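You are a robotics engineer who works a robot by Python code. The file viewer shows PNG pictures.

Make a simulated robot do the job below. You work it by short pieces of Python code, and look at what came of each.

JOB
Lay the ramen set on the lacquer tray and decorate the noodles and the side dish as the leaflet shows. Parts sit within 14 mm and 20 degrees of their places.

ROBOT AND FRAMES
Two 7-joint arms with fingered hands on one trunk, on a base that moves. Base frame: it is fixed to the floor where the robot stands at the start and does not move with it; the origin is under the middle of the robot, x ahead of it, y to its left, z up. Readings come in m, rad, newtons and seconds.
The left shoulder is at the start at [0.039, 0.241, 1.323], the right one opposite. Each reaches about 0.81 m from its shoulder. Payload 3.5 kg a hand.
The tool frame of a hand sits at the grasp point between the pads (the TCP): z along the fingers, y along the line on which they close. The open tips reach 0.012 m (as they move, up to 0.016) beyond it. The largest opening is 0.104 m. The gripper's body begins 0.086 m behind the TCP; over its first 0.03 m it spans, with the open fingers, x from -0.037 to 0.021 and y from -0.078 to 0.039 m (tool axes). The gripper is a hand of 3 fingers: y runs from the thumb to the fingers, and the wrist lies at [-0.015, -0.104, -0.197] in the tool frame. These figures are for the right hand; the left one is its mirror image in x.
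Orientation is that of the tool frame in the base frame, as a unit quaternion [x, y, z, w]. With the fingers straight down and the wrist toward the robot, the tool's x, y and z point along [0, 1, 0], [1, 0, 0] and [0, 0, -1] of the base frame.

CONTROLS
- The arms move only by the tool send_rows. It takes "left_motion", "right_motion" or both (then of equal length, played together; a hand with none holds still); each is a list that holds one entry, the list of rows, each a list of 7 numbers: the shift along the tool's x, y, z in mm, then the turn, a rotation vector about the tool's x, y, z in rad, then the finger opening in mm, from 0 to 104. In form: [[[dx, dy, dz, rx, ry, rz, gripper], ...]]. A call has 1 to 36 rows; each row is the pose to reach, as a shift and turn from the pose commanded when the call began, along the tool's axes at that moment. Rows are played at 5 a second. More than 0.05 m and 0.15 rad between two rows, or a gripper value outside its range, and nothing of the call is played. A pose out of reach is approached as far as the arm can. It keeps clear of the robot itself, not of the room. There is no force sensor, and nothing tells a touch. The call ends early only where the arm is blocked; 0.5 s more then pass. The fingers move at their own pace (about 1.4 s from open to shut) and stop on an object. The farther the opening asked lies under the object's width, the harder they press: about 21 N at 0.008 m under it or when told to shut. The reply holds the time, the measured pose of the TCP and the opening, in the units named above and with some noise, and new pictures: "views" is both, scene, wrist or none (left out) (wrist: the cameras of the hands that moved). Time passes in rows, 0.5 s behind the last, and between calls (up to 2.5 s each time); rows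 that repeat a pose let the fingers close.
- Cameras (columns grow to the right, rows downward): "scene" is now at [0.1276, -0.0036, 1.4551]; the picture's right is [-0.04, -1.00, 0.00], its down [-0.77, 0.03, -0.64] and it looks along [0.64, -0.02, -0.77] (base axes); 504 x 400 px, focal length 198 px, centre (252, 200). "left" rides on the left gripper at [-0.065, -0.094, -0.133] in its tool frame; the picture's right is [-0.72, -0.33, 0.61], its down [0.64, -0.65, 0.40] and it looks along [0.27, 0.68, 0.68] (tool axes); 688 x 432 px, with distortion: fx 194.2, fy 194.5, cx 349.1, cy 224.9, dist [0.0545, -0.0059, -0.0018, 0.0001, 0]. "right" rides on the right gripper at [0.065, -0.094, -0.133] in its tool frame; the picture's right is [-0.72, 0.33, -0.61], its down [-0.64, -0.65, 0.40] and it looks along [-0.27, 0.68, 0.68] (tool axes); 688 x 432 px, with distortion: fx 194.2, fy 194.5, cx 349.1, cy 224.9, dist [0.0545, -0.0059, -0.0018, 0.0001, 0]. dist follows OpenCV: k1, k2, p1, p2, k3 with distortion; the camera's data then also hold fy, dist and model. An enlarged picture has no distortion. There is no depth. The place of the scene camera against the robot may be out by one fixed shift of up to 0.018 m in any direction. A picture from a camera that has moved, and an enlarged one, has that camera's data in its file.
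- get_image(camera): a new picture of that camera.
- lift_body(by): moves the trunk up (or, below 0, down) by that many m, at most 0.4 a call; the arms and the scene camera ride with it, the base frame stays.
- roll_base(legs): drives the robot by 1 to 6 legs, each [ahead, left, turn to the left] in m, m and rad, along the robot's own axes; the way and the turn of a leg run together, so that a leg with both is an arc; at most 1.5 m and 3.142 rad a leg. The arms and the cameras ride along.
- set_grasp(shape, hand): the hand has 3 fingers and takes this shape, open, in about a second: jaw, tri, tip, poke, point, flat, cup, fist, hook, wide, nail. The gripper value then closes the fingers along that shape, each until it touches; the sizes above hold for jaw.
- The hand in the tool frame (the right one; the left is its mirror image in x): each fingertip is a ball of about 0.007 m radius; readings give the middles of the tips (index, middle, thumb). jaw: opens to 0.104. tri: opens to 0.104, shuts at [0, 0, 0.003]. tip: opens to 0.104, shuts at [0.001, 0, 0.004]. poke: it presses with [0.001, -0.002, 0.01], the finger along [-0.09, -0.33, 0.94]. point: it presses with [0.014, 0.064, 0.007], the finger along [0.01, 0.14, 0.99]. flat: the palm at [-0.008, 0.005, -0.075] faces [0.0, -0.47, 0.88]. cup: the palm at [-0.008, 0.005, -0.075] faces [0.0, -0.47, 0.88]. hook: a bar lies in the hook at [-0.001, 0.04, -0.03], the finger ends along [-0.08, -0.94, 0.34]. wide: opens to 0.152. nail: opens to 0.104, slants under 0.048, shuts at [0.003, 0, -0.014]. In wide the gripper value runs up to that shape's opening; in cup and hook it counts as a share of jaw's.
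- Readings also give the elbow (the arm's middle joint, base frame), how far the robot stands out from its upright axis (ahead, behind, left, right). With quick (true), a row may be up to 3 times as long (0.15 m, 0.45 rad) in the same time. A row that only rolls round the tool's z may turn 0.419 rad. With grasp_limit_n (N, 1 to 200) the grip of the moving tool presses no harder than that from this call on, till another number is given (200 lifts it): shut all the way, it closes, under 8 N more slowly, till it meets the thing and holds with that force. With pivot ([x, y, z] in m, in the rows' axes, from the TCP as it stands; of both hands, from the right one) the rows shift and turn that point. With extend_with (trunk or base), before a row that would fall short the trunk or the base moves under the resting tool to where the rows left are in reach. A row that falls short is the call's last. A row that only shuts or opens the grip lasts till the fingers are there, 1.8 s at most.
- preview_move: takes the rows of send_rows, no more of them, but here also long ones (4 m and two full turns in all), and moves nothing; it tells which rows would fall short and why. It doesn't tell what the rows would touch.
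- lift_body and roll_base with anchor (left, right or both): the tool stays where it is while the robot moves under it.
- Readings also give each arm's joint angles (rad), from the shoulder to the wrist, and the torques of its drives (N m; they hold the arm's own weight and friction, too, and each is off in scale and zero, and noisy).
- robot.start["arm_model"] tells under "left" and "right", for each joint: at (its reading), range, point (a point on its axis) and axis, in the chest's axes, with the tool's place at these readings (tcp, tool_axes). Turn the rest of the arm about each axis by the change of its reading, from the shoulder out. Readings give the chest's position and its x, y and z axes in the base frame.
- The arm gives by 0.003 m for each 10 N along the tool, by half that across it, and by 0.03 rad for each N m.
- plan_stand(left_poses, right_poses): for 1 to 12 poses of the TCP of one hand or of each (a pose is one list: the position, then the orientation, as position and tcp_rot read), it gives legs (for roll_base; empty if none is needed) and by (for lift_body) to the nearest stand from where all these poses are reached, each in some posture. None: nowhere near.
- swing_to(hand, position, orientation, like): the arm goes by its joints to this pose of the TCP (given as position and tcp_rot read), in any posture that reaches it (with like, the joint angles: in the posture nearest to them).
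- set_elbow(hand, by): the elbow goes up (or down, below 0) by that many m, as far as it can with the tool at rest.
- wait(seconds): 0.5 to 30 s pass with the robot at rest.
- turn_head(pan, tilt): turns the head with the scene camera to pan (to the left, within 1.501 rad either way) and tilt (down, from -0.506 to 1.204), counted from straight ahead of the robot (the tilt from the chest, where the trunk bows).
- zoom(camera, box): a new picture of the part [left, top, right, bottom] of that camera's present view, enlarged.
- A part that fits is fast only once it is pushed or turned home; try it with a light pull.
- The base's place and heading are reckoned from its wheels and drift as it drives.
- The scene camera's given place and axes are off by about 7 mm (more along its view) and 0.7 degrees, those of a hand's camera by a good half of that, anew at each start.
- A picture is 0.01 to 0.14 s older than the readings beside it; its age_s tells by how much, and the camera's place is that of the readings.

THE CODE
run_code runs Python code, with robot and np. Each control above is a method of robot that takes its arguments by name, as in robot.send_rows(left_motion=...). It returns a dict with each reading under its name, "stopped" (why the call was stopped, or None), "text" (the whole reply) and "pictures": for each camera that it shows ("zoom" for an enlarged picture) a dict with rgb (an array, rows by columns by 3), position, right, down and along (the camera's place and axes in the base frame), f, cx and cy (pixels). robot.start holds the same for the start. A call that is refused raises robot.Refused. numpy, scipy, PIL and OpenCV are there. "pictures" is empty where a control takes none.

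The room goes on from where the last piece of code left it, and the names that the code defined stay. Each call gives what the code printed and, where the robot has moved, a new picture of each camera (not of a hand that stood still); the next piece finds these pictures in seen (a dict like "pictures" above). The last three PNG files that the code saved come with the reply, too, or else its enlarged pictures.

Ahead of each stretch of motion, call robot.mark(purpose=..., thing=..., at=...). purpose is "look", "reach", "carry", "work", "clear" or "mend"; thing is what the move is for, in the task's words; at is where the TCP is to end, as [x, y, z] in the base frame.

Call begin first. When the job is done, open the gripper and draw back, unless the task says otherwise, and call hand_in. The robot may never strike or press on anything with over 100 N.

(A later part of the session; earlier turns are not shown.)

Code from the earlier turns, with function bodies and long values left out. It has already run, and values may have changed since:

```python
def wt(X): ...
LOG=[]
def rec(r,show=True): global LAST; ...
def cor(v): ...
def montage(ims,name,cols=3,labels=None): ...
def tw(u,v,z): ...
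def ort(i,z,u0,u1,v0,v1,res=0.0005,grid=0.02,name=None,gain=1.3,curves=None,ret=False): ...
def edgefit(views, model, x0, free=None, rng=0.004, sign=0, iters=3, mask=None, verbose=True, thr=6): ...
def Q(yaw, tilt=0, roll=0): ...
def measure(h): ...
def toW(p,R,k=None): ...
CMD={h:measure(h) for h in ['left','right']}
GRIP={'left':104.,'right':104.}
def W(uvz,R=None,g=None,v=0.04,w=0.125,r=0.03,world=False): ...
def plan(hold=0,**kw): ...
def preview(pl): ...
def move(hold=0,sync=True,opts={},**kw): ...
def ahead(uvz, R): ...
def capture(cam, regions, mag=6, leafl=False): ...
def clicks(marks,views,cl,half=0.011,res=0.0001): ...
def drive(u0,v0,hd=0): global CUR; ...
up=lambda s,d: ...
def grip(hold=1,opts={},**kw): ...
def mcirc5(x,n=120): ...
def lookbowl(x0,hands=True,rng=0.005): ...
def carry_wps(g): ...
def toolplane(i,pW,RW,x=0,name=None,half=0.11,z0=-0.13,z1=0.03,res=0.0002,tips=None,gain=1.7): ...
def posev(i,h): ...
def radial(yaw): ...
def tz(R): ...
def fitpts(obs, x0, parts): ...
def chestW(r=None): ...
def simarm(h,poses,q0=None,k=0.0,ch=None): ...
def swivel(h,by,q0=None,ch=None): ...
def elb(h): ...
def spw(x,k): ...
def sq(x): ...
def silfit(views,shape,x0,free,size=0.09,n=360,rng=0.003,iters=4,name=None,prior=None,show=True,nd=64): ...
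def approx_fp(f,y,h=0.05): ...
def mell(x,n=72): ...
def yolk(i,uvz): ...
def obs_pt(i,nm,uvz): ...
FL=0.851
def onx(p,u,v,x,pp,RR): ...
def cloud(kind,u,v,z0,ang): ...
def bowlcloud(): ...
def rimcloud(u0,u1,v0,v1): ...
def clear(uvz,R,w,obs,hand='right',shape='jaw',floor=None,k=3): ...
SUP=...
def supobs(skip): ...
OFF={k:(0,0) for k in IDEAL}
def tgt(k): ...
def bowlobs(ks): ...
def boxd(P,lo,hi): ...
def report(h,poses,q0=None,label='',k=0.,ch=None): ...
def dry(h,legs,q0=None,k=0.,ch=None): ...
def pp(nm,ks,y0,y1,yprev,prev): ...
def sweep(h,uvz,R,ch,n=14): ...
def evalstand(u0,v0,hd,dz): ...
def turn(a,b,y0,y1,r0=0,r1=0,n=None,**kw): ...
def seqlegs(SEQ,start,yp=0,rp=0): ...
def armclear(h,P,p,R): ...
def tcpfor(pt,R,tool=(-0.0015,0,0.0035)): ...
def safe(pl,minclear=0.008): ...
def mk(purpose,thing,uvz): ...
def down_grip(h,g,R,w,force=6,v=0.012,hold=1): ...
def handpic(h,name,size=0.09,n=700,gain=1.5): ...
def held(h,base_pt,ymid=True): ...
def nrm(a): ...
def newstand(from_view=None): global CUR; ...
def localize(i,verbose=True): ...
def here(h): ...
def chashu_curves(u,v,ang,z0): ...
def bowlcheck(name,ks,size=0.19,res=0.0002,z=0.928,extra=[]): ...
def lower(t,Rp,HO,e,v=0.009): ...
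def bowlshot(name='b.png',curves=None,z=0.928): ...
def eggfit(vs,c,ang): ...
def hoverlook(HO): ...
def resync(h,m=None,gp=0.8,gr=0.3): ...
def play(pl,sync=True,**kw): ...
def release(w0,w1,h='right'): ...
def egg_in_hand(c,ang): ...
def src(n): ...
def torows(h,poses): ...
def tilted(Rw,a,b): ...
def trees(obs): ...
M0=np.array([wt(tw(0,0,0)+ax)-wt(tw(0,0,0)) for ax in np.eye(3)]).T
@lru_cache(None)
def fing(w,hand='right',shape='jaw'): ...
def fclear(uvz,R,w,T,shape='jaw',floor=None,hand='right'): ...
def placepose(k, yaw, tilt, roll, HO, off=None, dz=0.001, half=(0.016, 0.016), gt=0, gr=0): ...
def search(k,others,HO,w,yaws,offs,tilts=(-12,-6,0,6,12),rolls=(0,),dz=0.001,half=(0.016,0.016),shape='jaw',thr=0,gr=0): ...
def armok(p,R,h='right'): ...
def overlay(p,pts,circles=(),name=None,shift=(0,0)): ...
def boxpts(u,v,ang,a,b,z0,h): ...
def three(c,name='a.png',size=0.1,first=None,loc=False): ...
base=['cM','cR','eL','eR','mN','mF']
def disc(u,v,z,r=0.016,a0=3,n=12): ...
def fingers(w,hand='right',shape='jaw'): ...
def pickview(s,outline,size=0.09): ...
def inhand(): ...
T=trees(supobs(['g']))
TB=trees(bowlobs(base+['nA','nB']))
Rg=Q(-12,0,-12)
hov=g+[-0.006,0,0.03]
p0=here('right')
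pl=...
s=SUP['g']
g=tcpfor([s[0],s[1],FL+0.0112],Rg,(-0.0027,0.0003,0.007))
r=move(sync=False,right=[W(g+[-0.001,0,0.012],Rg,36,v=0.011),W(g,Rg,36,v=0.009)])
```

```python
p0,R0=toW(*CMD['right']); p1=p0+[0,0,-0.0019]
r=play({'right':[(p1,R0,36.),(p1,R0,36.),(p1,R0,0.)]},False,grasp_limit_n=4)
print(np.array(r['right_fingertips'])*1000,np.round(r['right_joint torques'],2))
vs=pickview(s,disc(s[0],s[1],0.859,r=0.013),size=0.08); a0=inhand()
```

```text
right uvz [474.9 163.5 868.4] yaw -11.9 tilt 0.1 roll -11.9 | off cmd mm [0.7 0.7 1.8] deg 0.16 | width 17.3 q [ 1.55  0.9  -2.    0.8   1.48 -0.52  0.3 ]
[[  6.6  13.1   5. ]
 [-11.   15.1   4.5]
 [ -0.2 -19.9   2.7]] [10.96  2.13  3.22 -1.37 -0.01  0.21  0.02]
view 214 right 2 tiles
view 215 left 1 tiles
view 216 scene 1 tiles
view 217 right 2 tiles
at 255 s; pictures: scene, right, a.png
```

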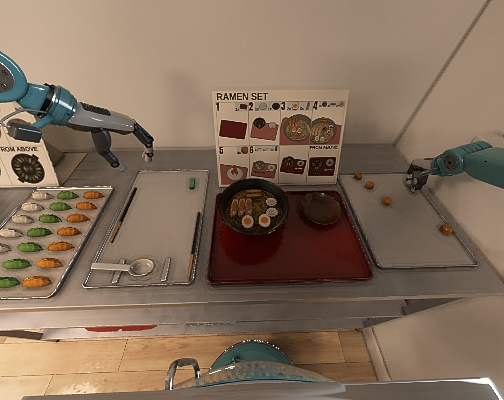

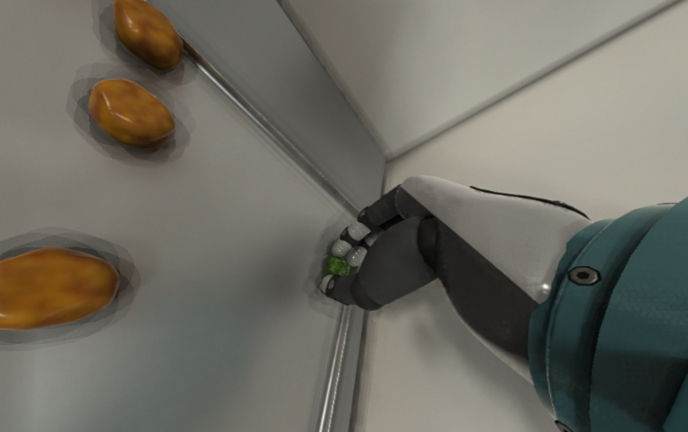

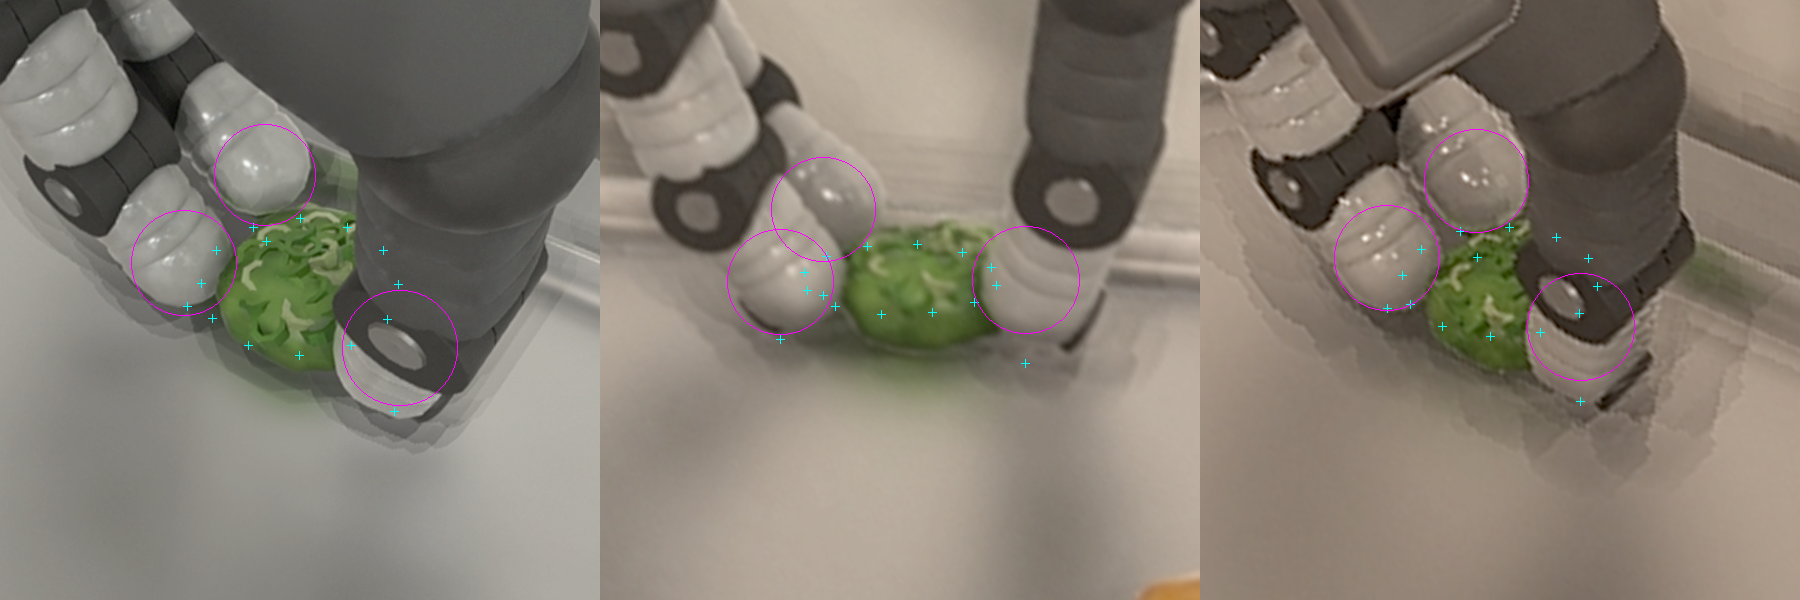

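```python
HO=held('right',[0.4772,0.1597,FL+0.0015],False)
t,Rp=placepose('g',-6,0,-12,HO,dz=0.0012,gr=-12); TB=trees(bowlobs(base+['nA','nB'])); print(fclear(t,Rp,30,TB),fclear(t,Rp,20,TB))
mk('carry','greens',t); g=here('right')
r=move(sync=False,right=[W(g+[-0.003,0,0.02],Rg,v=0.01)]); print(np.array(r['right_fingertips'])*1000)
a1=inhand(); montage([a0,a1,(127+(a1.astype(int)-a0)//2).astype(np.uint8)],'b.png',3)
p_,R_=toW(*measure('right')); c=wt(p_+R_.apply(HO)); vs,PV=three(c,size=0.08)
```

```text
held at [ 0.3 -3.3 16.2]
(3.1, 'i-mN') (3.8, 'm-nA')
right uvz [471.5 163.7 886.3] yaw -11.9 tilt 0.1 roll -12.0 | off cmd mm [ 0.3  0.9 -0.3] deg 0.11 | width 2.9 q [ 1.61  0.92 -2.    0.87  1.43 -0.56  0.34]
[[  6.    8.    3.7]
 [-11.1   7.    3.7]
 [  0.9 -10.    3. ]]
view 218 right 2 tiles
view 219 right 2 tiles
view 220 left 1 tiles
view 221 scene 1 tiles
at 256 s; pictures: scene, right, b.png, a.png
```

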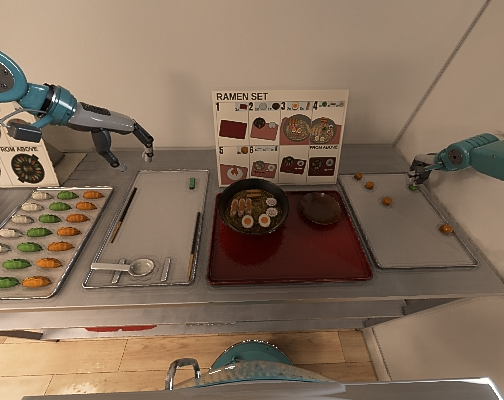

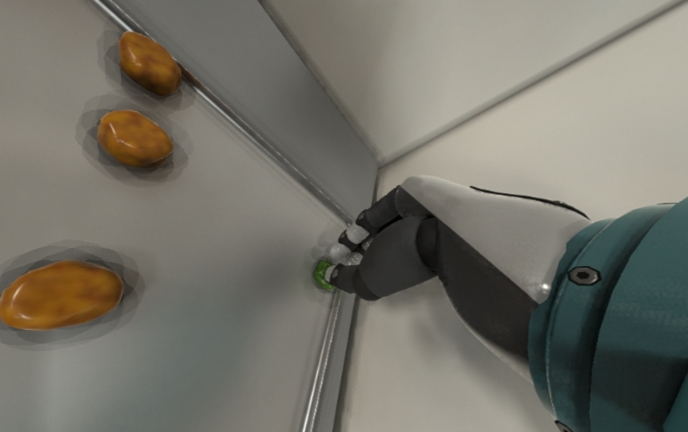

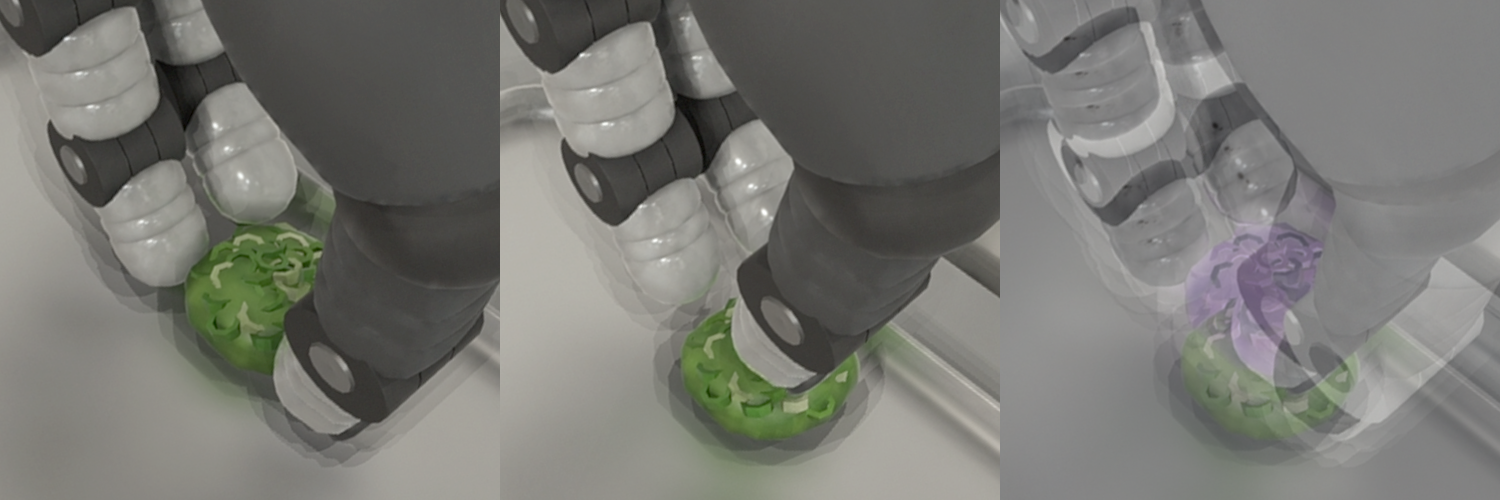

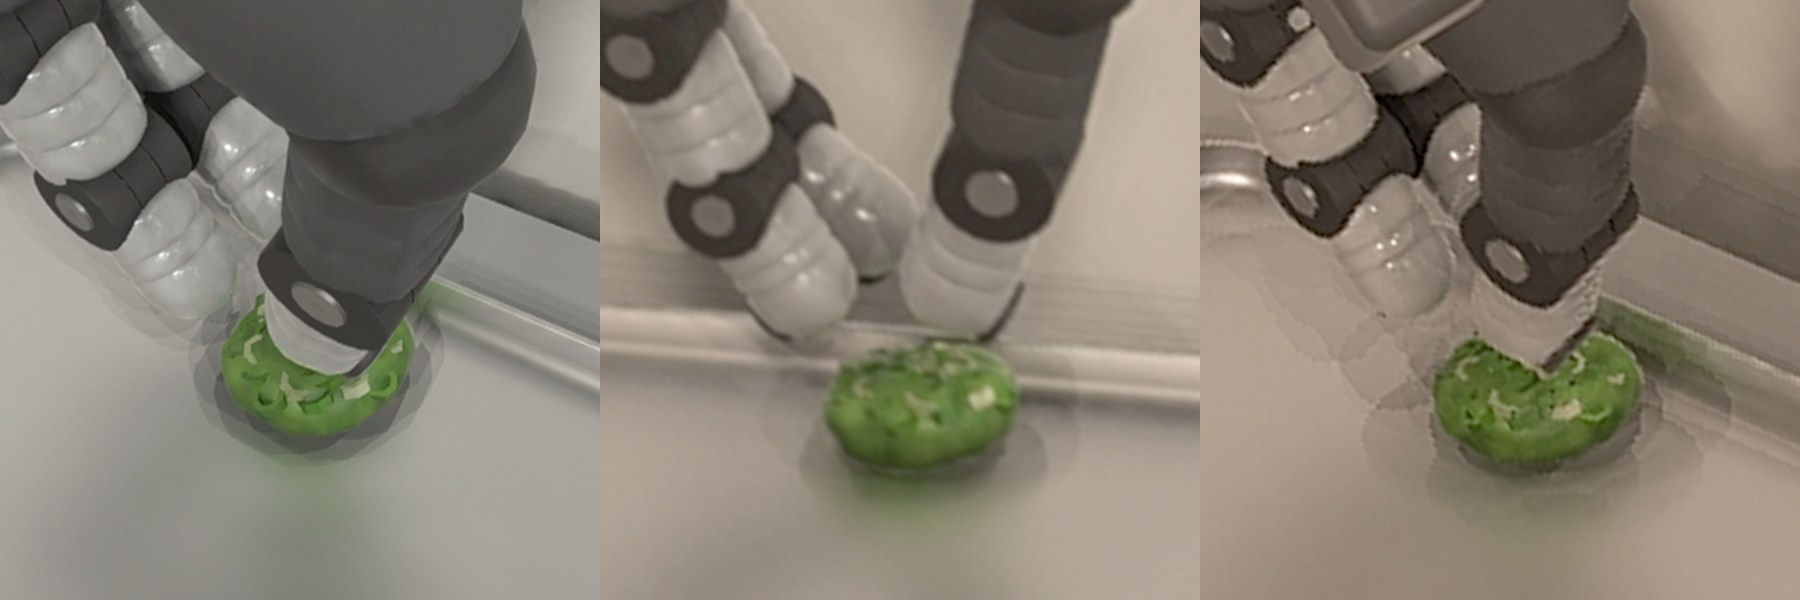

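```python
iR=capture('right',[(0.45,0.52,0.12,0.21,0.857)],mag=5)
montage([ort(k,0.8583,0.45,0.515,0.13,0.195,res=0.00013,grid=0.005) for k in (206,207,208,iR,220,221)],'a.png',3,labels=[206,207,208,iR,220,221])
print([wt(cor(k)[0]['position']).round(3) for k in (206,207,208,iR)])
for yaw,rl in [(-20,-6),(-25,-4),(-25,-2),(-30,-2),(-30,0),(-35,0)]:
    R=Q(yaw,2,rl); p=tcpfor([0.4765,0.160,FL+0.008],R,(-0.0035,0,0.007)); F=p+R.apply([[-.011,.0225,.0072],[.006,.0225,.0072],[0,-.0235,.0058]])@M0.T
    print(yaw,rl,armok(p,R),(F*1000).round(1).tolist())
```

```text
view 222 right 2 tiles
[array([0.361, 0.089, 1.013]), array([-0.389, -0.048,  1.205]), array([-0.101, -0.303,  1.364]), array([0.365, 0.091, 1.002])]
-20 -6 (np.float64(0.016), np.float64(0.84), np.float64(1.11)) [[491.2, 178.6, 860.4], [475.3, 184.4, 858.6], [465.1, 139.1, 859.0]]
-25 -4 (np.float64(0.018), np.float64(0.84), np.float64(1.11)) [[492.8, 177.2, 860.1], [477.4, 184.4, 858.9], [463.3, 140.2, 859.1]]
-25 -2 (np.float64(0.012), np.float64(0.83), np.float64(1.11)) [[492.8, 177.2, 859.8], [477.4, 184.4, 859.3], [463.4, 140.2, 859.3]]
-30 -2 (np.float64(0.021), np.float64(0.83), np.float64(1.04)) [[494.2, 175.7, 859.8], [479.5, 184.2, 859.3], [461.7, 141.4, 859.3]]
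-30 0 (np.float64(0.015), np.float64(0.79), np.float64(1.04)) [[494.2, 175.7, 859.6], [479.5, 184.2, 859.6], [461.7, 141.4, 859.4]]
-35 0 (np.float64(0.022), np.float64(0.85), np.float64(1.11)) [[495.5, 174.1, 859.6], [481.6, 183.9, 859.6], [460.1, 142.7, 859.4]]
at 256 s; pictures: a.png
```

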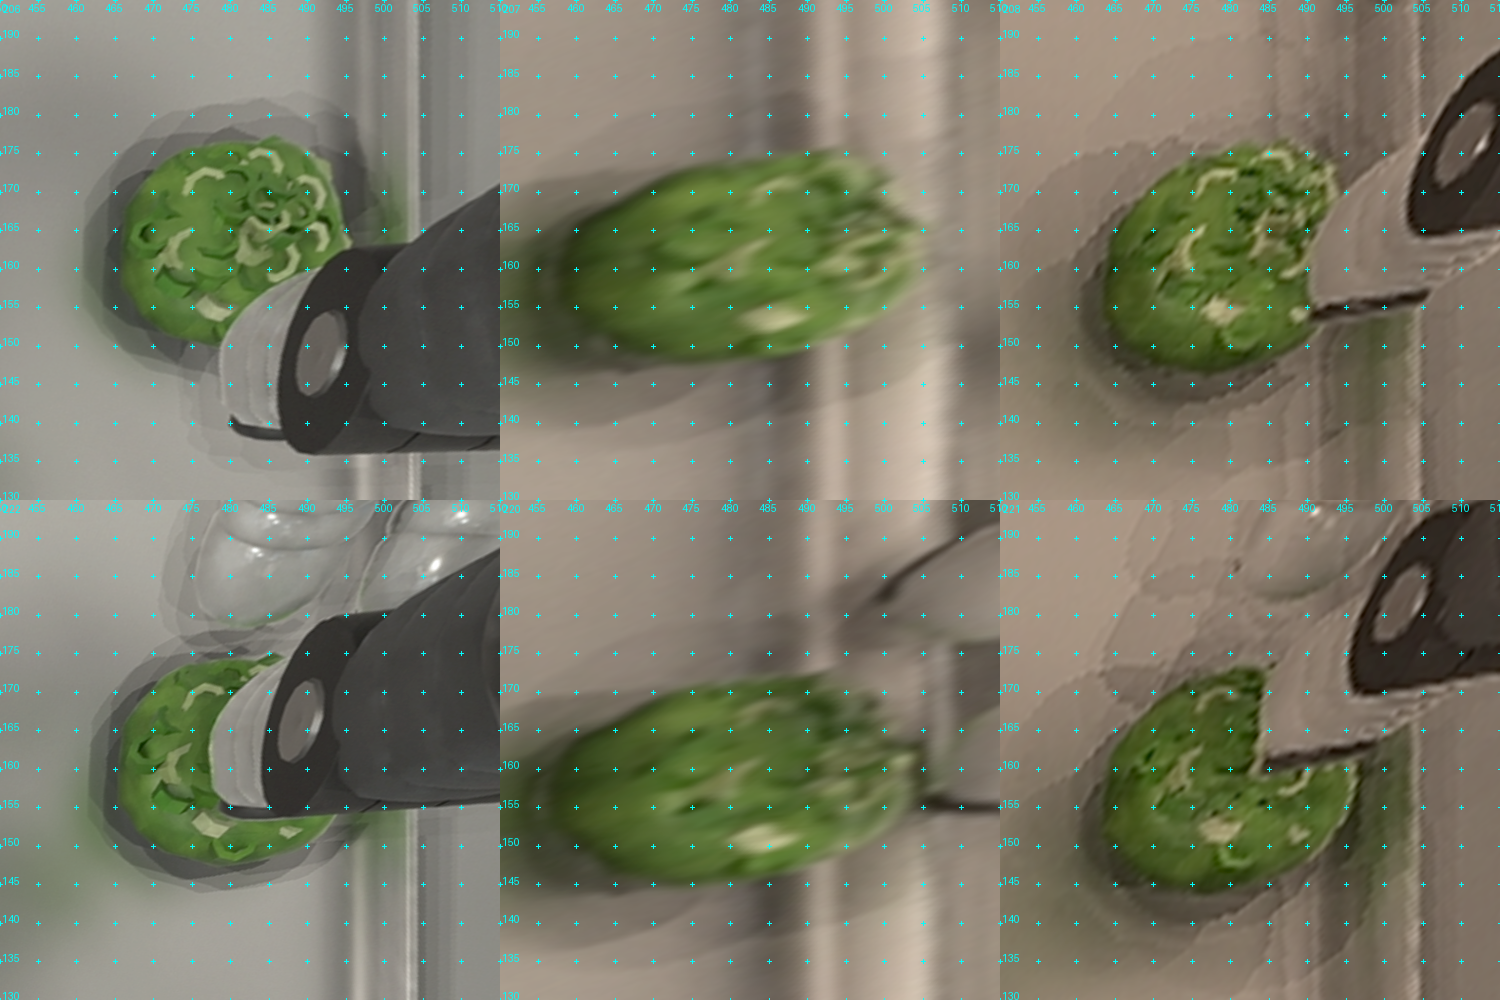

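```python
SUP['g']=(0.4787,0.1604,0); s=SUP['g']; Rg=Q(-19,1.5,-5.5)
g=tcpfor([s[0],s[1],FL+0.008],Rg,(-0.0033,0.0003,0.007)); g[2]=0.8663; print(g)
mk('mend','greens',g); resync('right',gp=0.5)
pl=plan(right=[W(g+[-0.0015,0,0.02],Rg,35,v=0.01),W(g,Rg,35,v=0.008)]); pl['right']=[toW(*CMD['right'])+(20.,)]+[(p,R,max(w,35.)) for p,R,w in pl['right']]
if safe(pl):
    r=play(pl,sync=False)
    print(np.array(r['right_fingertips'])*1000,np.round(LAST['right_joint torques'],2),np.round(LOG[-2]['right_joint torques'],2))
    vs=pickview(s,disc(s[0],s[1],0.8585,r=0.013),size=0.08)
```

```text
[0.4748 0.1612 0.8663]
right      n=7 clear 0.008 sill7 | margin 0.56 j3 | err 0.000 | end [ 1.53  0.92 -1.98  0.81  1.49 -0.5   0.43] elbow [ 0.37 -0.19  1.17]
NOT PLAYED
at 256 s; pictures: scene
```

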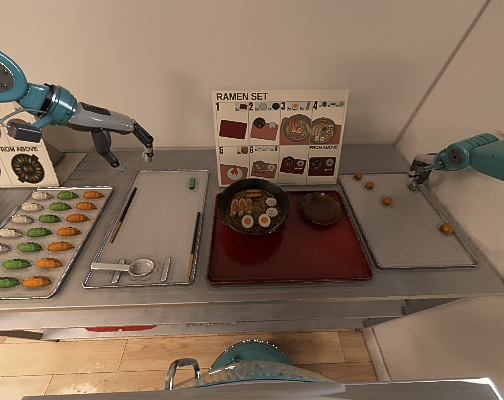

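```python
pl=plan(right=[W(g+[-0.002,0,0.017],Q(-18,1,-9),35,v=0.01),W(g+[-0.0005,0,0.006],Q(-19,1.5,-6),35,v=0.008),W(g,Rg,35,v=0.008)]); pl['right']=[toW(*CMD['right'])+(20.,)]+[(p,R,max(w,35.)) for p,R,w in pl['right']]
if safe(pl):
    r=play(pl,sync=False)
    print(np.array(r['right_fingertips'])*1000,np.round(LAST['right_joint torques'],2),np.round(LOG[-2]['right_joint torques'],2))
    vs=pickview(s,disc(s[0],s[1],0.8585,r=0.013),size=0.08)
```

```text
right      n=7 clear 0.010 sill6 | margin 0.55 j3 | err 0.000 | end [ 1.53  0.92 -1.97  0.81  1.49 -0.51  0.43] elbow [ 0.37 -0.19  1.17]
right uvz [474.8 161.4 867.2] yaw -19.0 tilt 1.8 roll -5.4 | off cmd mm [-0.   0.1  0.9] deg 0.26 | width 32.9 q [ 1.53  0.93 -1.96  0.82  1.47 -0.51  0.44]
[[  6.7  23.3   4.4]
 [-12.4  24.2   3.7]
 [ -0.3 -26.1   3.6]] [11.19  1.34  4.26 -1.76  0.03  0.66 -0.01] [11.62  0.59  4.42 -2.02 -0.06  0.54  0.  ]
view 223 right 2 tiles
view 224 left 1 tiles
view 225 scene 1 tiles
at 259 s; pictures: scene, right, a.png
```

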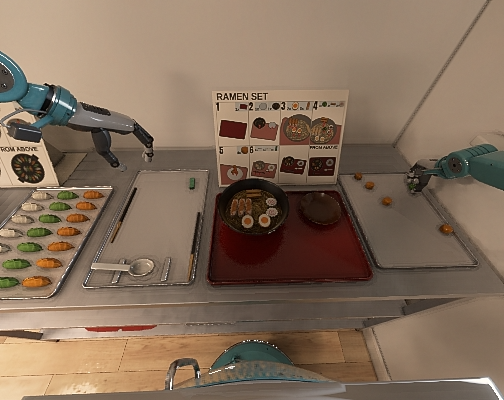

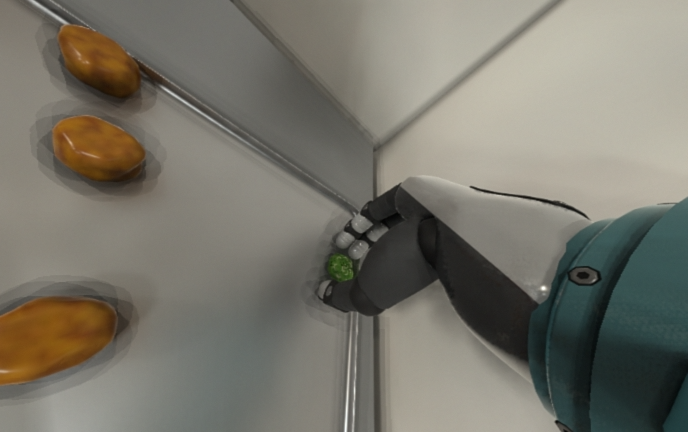

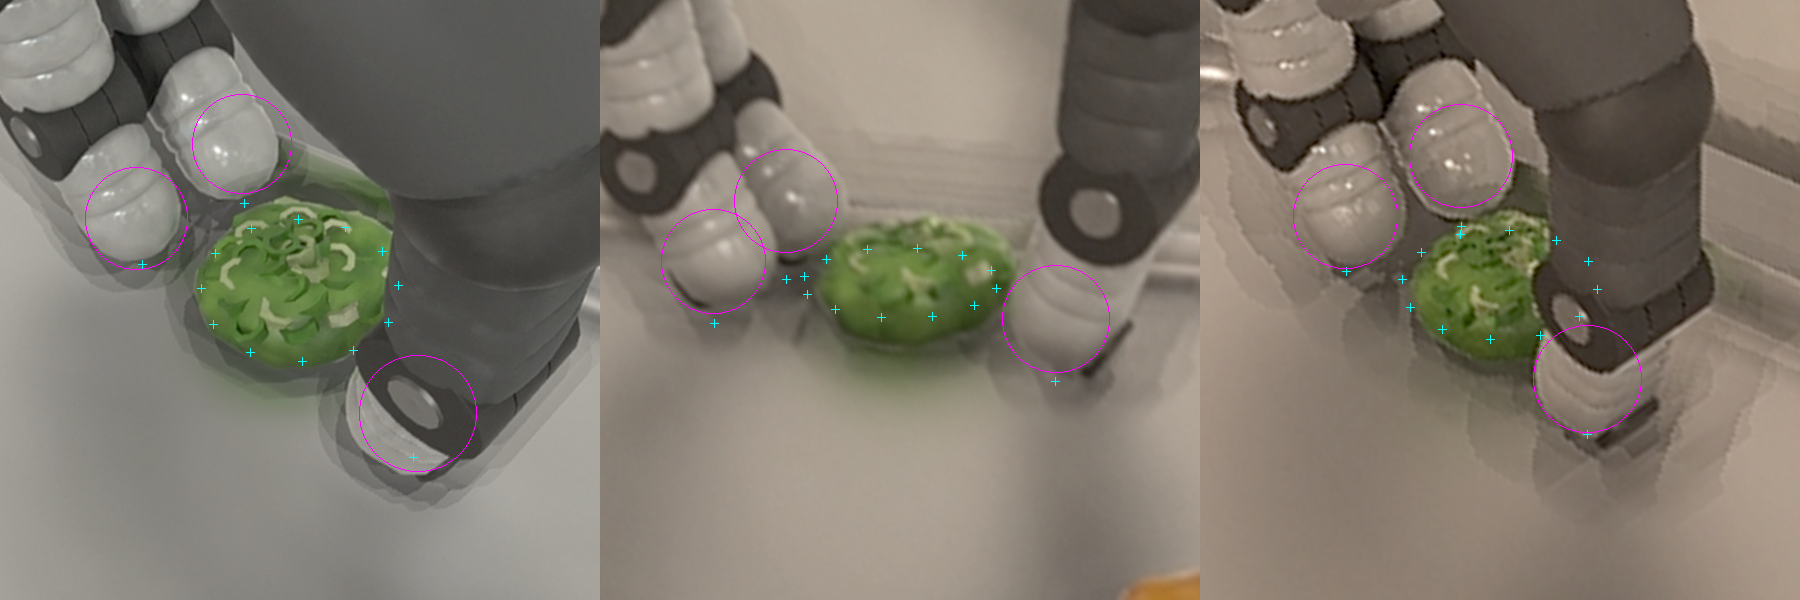

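```python
p0,R0=toW(*CMD['right']); p1=p0+[0,0,-0.0012]
r=play({'right':[(p1,R0,35.),(p1,R0,0.)]},False,grasp_limit_n=3.5)
print(np.array(r['right_fingertips'])*1000,np.round(r['right_joint torques'],2))
vs=pickview(s,disc(s[0],s[1],0.8585,r=0.013),size=0.08); a0=inhand()
```

```text
right uvz [475.1 162.2 867.1] yaw -19.0 tilt 1.8 roll -5.4 | off cmd mm [0.3 1.  2. ] deg 0.29 | width 18.0 q [ 1.53  0.92 -1.96  0.82  1.47 -0.51  0.44]
[[  6.3  12.9   4.1]
 [-10.4  16.2   3.5]
 [ -0.1 -18.9   2.1]] [ 9.85  1.6   3.11 -1.24 -0.12  0.57  0.07]
view 226 right 2 tiles
view 227 left 1 tiles
view 228 scene 1 tiles
view 229 right 2 tiles
at 260 s; pictures: scene, right, a.png
```

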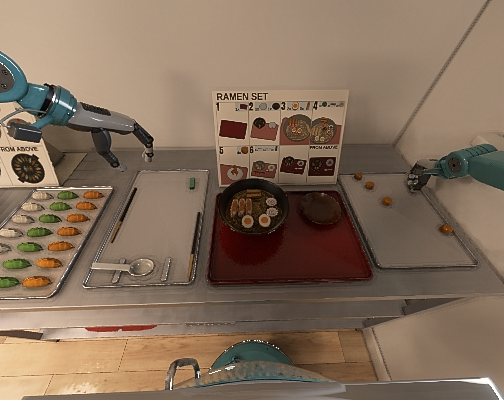

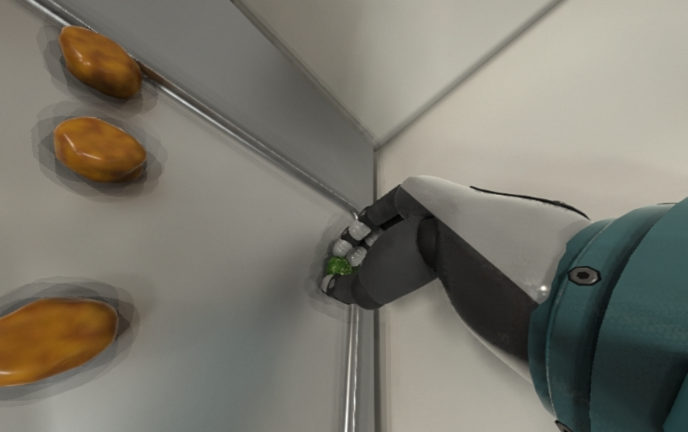

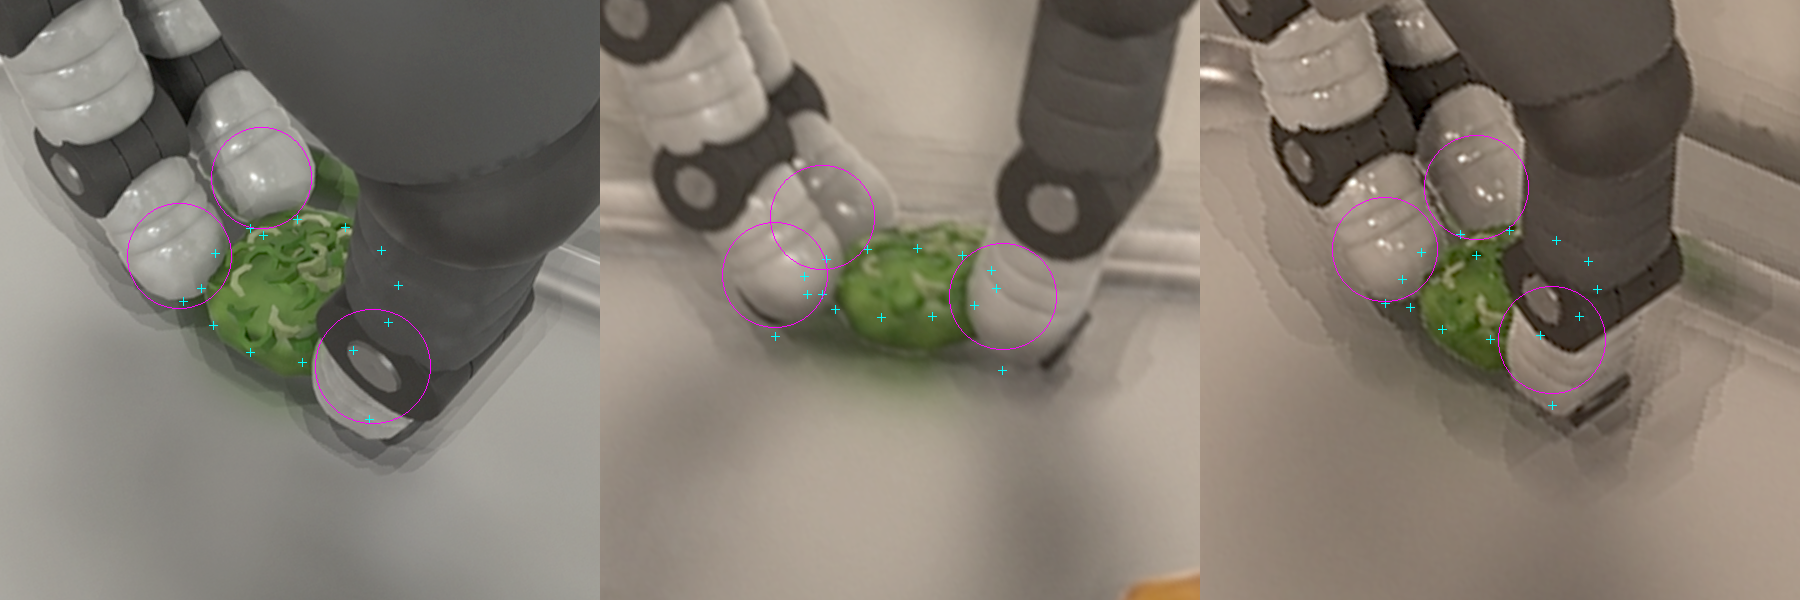

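```python
HO=held('right',[0.4775,0.1585,FL+0.0015],False)
mk('carry','greens',t); g=here('right')
r=move(sync=False,right=[W(g+[-0.004,-0.002,0.002],Rg,v=0.008,r=0.002),W(g+[-0.035,-0.02,0.0025],Rg,v=0.014,r=0.004),W(g+[-0.04,-0.023,0.012],Rg,v=0.006)]); print(np.array(r['right_fingertips'])*1000)
a1=inhand(); montage([a0,a1,(127+(a1.astype(int)-a0)//2).astype(np.uint8)],'b.png',3)
p_,R_=toW(*measure('right')); c=wt(p_+R_.apply(HO)); vs,PV=three(c,size=0.08)
```

```text
held at [-2.1 -3.2 14.8]
right uvz [435.8 138.  876.7] yaw -19.0 tilt 1.7 roll -5.6 | off cmd mm [ 1.  -0.3 -0.4] deg 0.22 | width 11.1 q [ 1.7   1.04 -2.11  1.2   1.12 -0.58  0.88]
[[  5.7  10.5   4.1]
 [-10.3  12.4   4.1]
 [  0.4 -12.8   2.8]]
view 230 right 2 tiles
view 231 right 2 tiles
view 232 left 1 tiles
view 233 scene 1 tiles
at 262 s; pictures: scene, right, b.png, a.png
```

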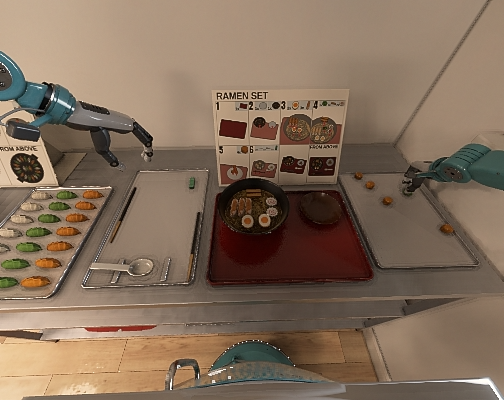

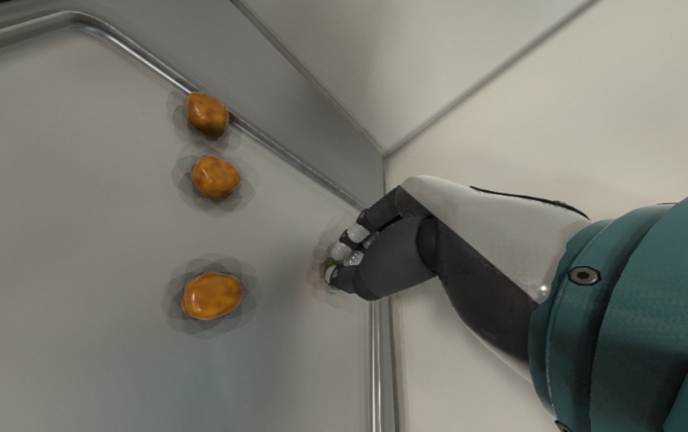

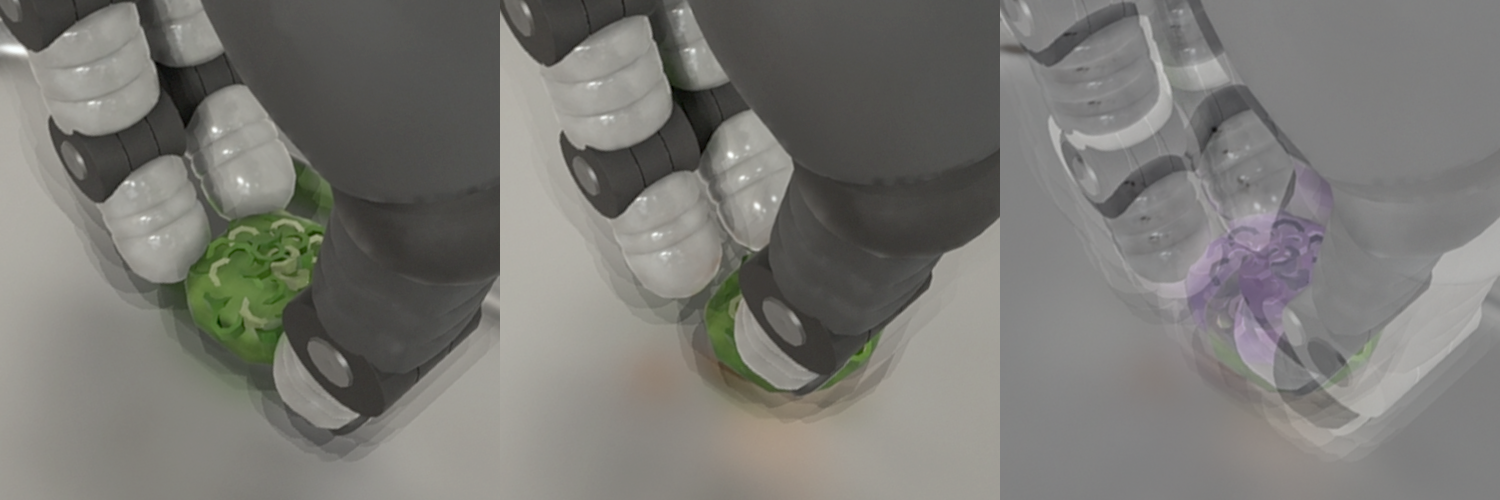

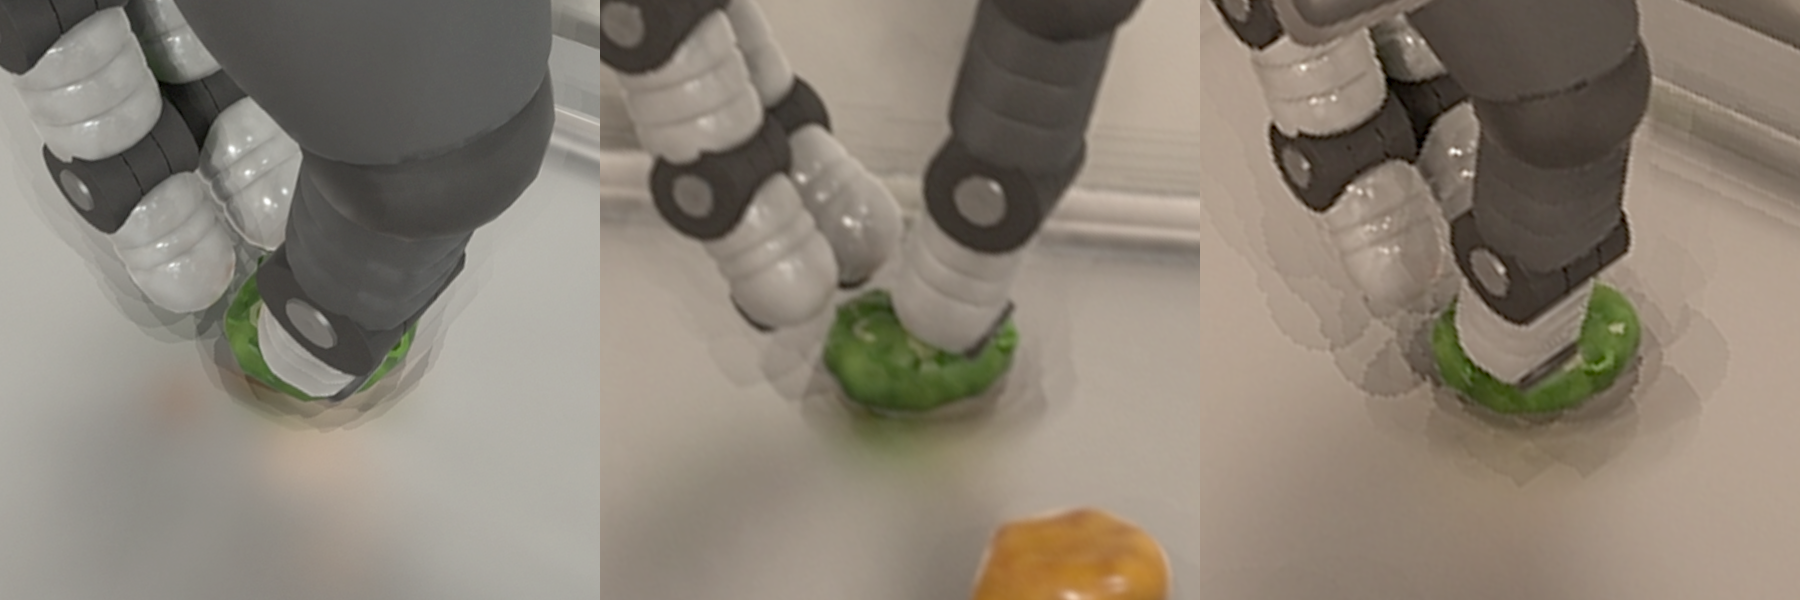

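```python
mk('mend','greens',[0.437,0.133,0.855]); Rg=Q(-17); p0=here('right'); resync('right',gp=0.5)
pl=plan(right=[W(p0+[0,0,0.008],g=30,v=0.008),W([0.434,0.134,0.892],Rg,60,v=0.012)])
if safe(pl):
    r=play(pl)
    r=rec(robot.set_grasp(shape='nail',hand='right'),False); GRIP['right']=104; print(np.array(r['right_fingertips'])*1000); resync('right')
    reg=[(0.40,0.48,0.09,0.17,0.86)]
    iR=capture('right',reg,mag=4); iL=capture('left',reg,mag=6); iS=capture('scene',reg)
    montage([ort(k,0.858,0.40,0.48,0.09,0.17,res=0.00014,grid=0.01) for k in (iR,iL,iS) if k is not None],'a.png',3)
```

```text
right      n=6 clear 0.028 sill7 | margin 0.46 j3 | err 0.000 | end [ 1.71  1.09 -2.07  1.18  1.38 -0.55  0.63] elbow [ 0.4  -0.23  1.2 ]
right uvz [433.2 134.6 892.3] yaw -16.9 tilt 0.1 roll -0.0 | off cmd mm [-0.8  0.6  0.3] deg 0.14 | width 51.6 q [ 1.71  1.09 -2.06  1.18  1.37 -0.55  0.62]
[[  0.3  58.2   2. ]
 [ -9.3  -2.5 -45.4]
 [ -0.2 -58.8   2.1]]
view 234 right 2 tiles
view 235 left 1 tiles
view 236 scene 1 tiles
at 265 s; pictures: scene, right, a.png
```

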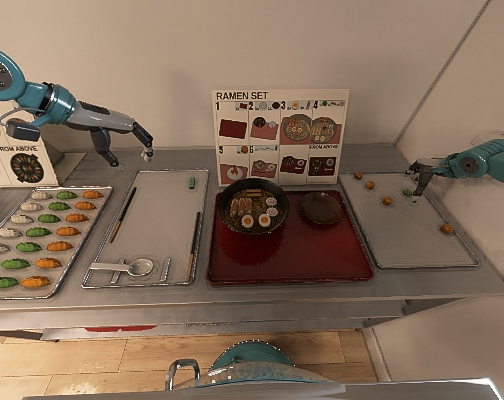

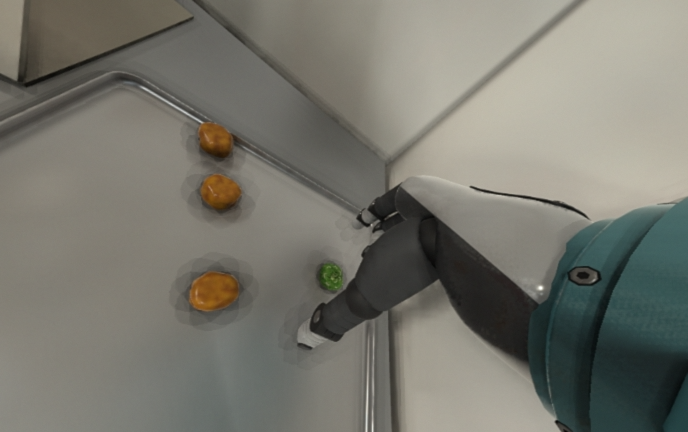

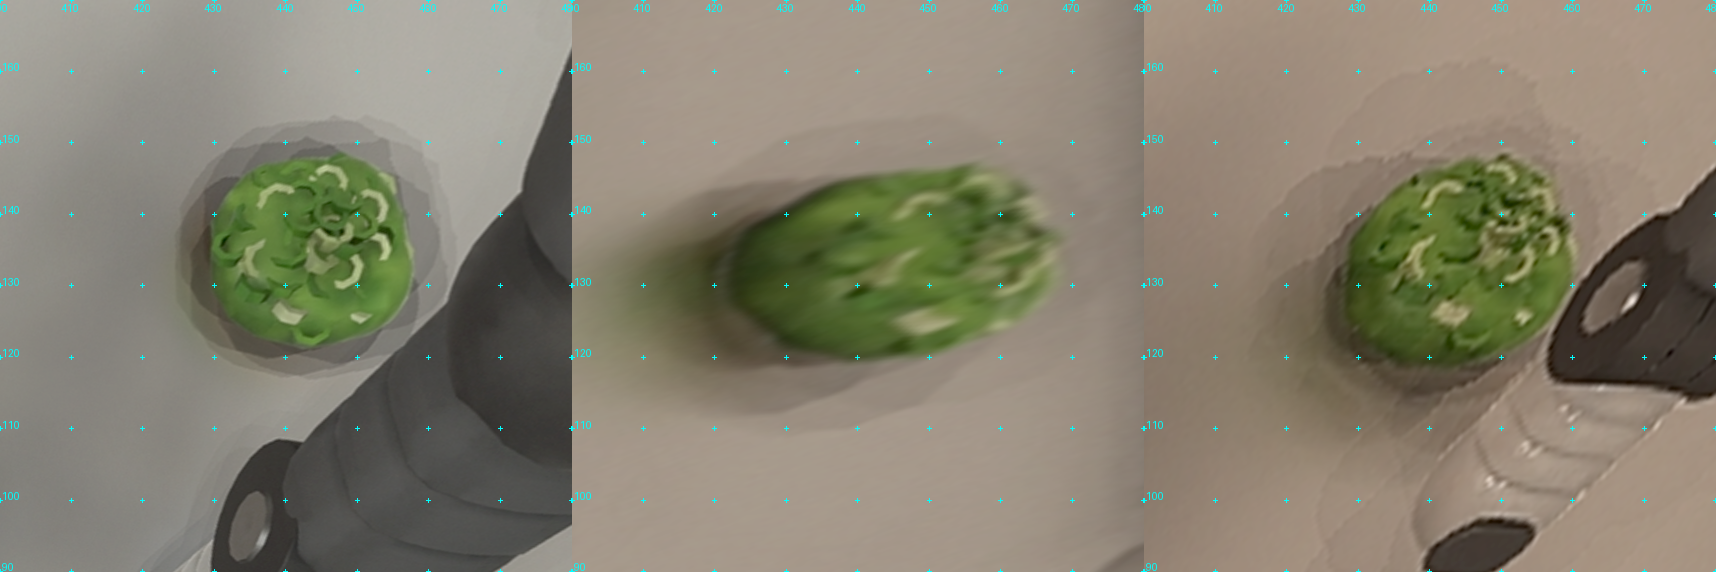

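```python
SUP['g']=(0.4428,0.1343,0); s=SUP['g']; Rg=Q(-17,0,-2)
g=tcpfor([s[0],s[1],0.882],Rg,(0.002,0,0))
r=move(sync=False,right=[W(g,Rg,37,v=0.01)]); print(np.array(r['right_fingertips'])*1000)
vs,PV=three([s[0],s[1],0.872],size=0.11)
p_,R_=toW(*measure('right')); F=[p_+R_.apply(f) for f in np.array(LAST['right_fingertips']) if f[2]>-0.03]
montage([overlay(p,disc(s[0],s[1],0.858,r=0.013)+[tw(*wt(f)[:2],FL) for f in F],[(f,0.007) for f in F]) for p in PV],'a.png',3)
```

```text
right uvz [445.9 132.8 882.4] yaw -16.9 tilt -0.3 roll -2.1 | off cmd mm [ 1.2 -0.9  0.3] deg 0.29 | width 47.3 q [ 1.68  1.07 -2.06  1.13  1.38 -0.54  0.6 ]
[[  0.9  30.  -12.5]
 [ -9.3  -4.1 -48.1]
 [  1.4 -29.1 -13.6]]
view 237 right 2 tiles
view 238 left 1 tiles
view 239 scene 1 tiles
at 267 s; pictures: scene, right, a.png
```

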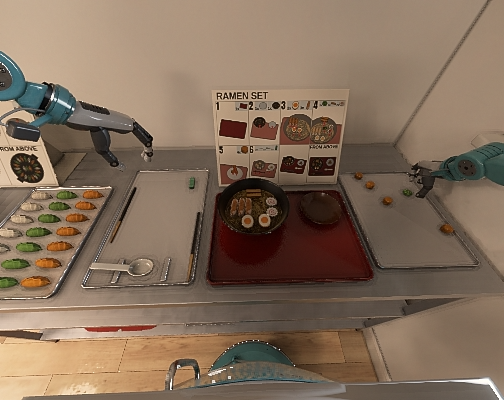

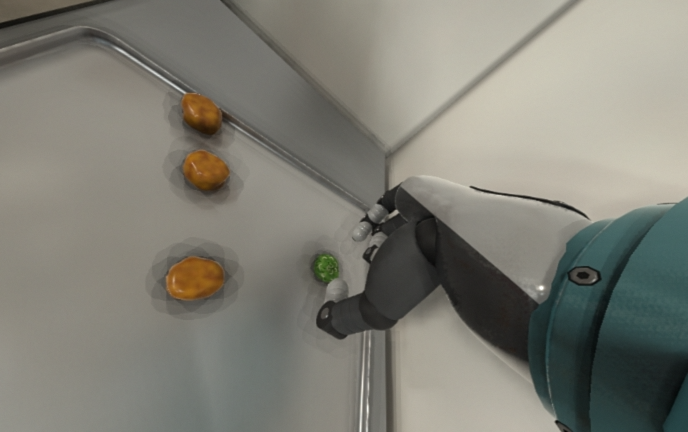

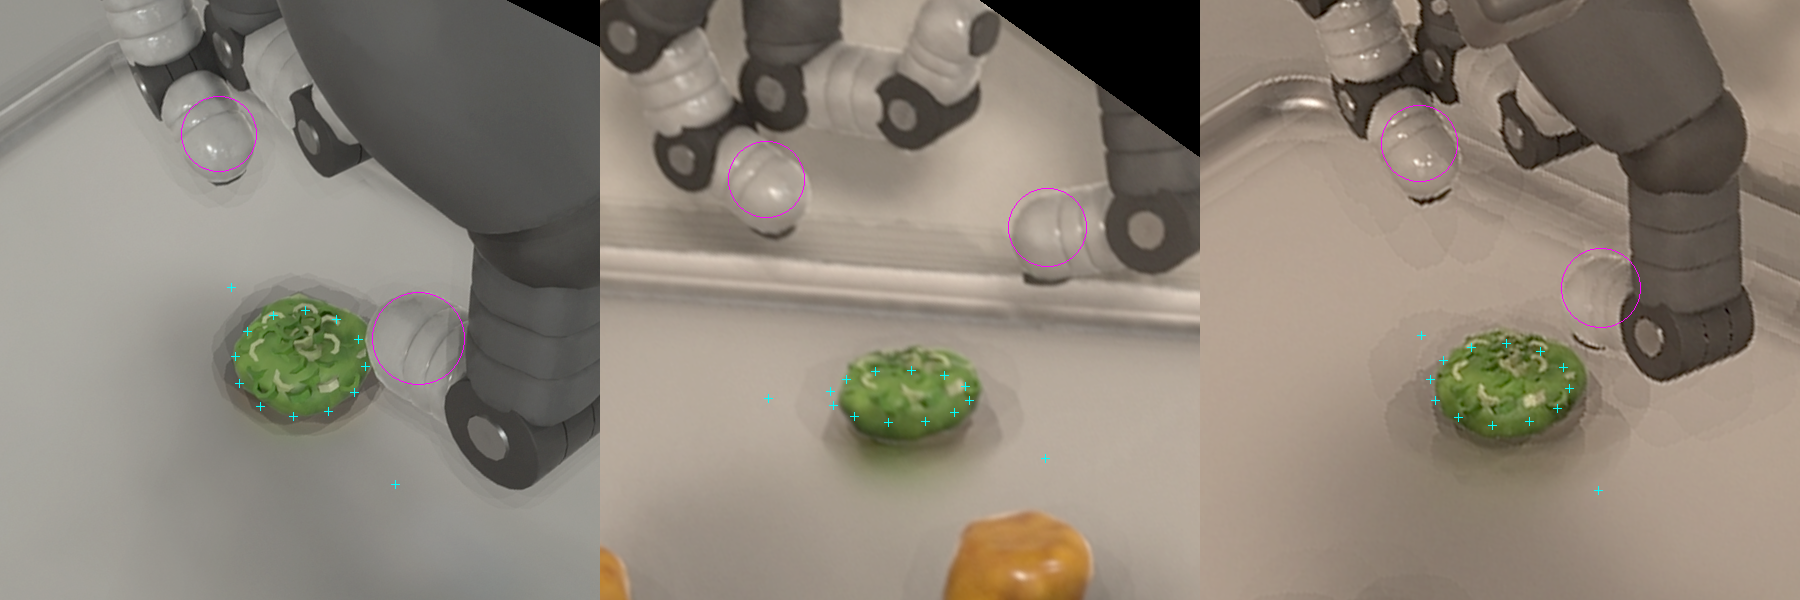

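```python
i_=edgefit([234,237],lambda x:mell([x[0],x[1],0.8585,x[2],x[3],np.radians(25)]),[0.443,0.1345,0.014,0.013],rng=0.002,iters=3)
Rg=Q(-17,1.2,-2); g=tcpfor([0.4428,0.1345,0.8585],Rg,(0.0017,0.0003,-0.0105)); print(g); resync('right')
r=move(sync=False,right=[W(g+[0,0,0.012],Rg,37,v=0.012),W(g,Rg,37,v=0.007)])
print(np.array(r['right_fingertips'])*1000,np.round(LAST['right_joint torques'],2),np.round(LOG[-2]['right_joint torques'],2))
vs=pickview(s,disc(0.4428,0.1345,0.8585,r=0.013),size=0.09)
ort(vs[0],0.8585,s[0]-.04,s[0]+.04,s[1]-.04,s[1]+.04,res=0.00012,grid=0.01,name='b.png');
```

```text
[0.4426 0.1339 0.0134 0.0137] [69, 65] med res mm 0.62
[0.4448 0.1338 0.8481]
right uvz [444.7 134.5 848.8] yaw -16.8 tilt 1.2 roll -2.2 | off cmd mm [-0.   0.7  0.7] deg 0.30 | width 38.1 q [ 1.61  1.03 -2.11  1.08  1.33 -0.43  0.68]
[[  0.7  26.2 -14.5]
 [ -9.3  -4.1 -48.1]
 [  2.1 -27.6 -14.8]] [10.58  0.91  4.77 -1.57 -0.16  0.58  0.09] [10.78 -0.02  5.   -1.13 -0.11  0.56  0.06]
view 240 right 2 tiles
view 241 left 1 tiles
view 242 scene 1 tiles
at 268 s; pictures: scene, right, a.png, b.png
```

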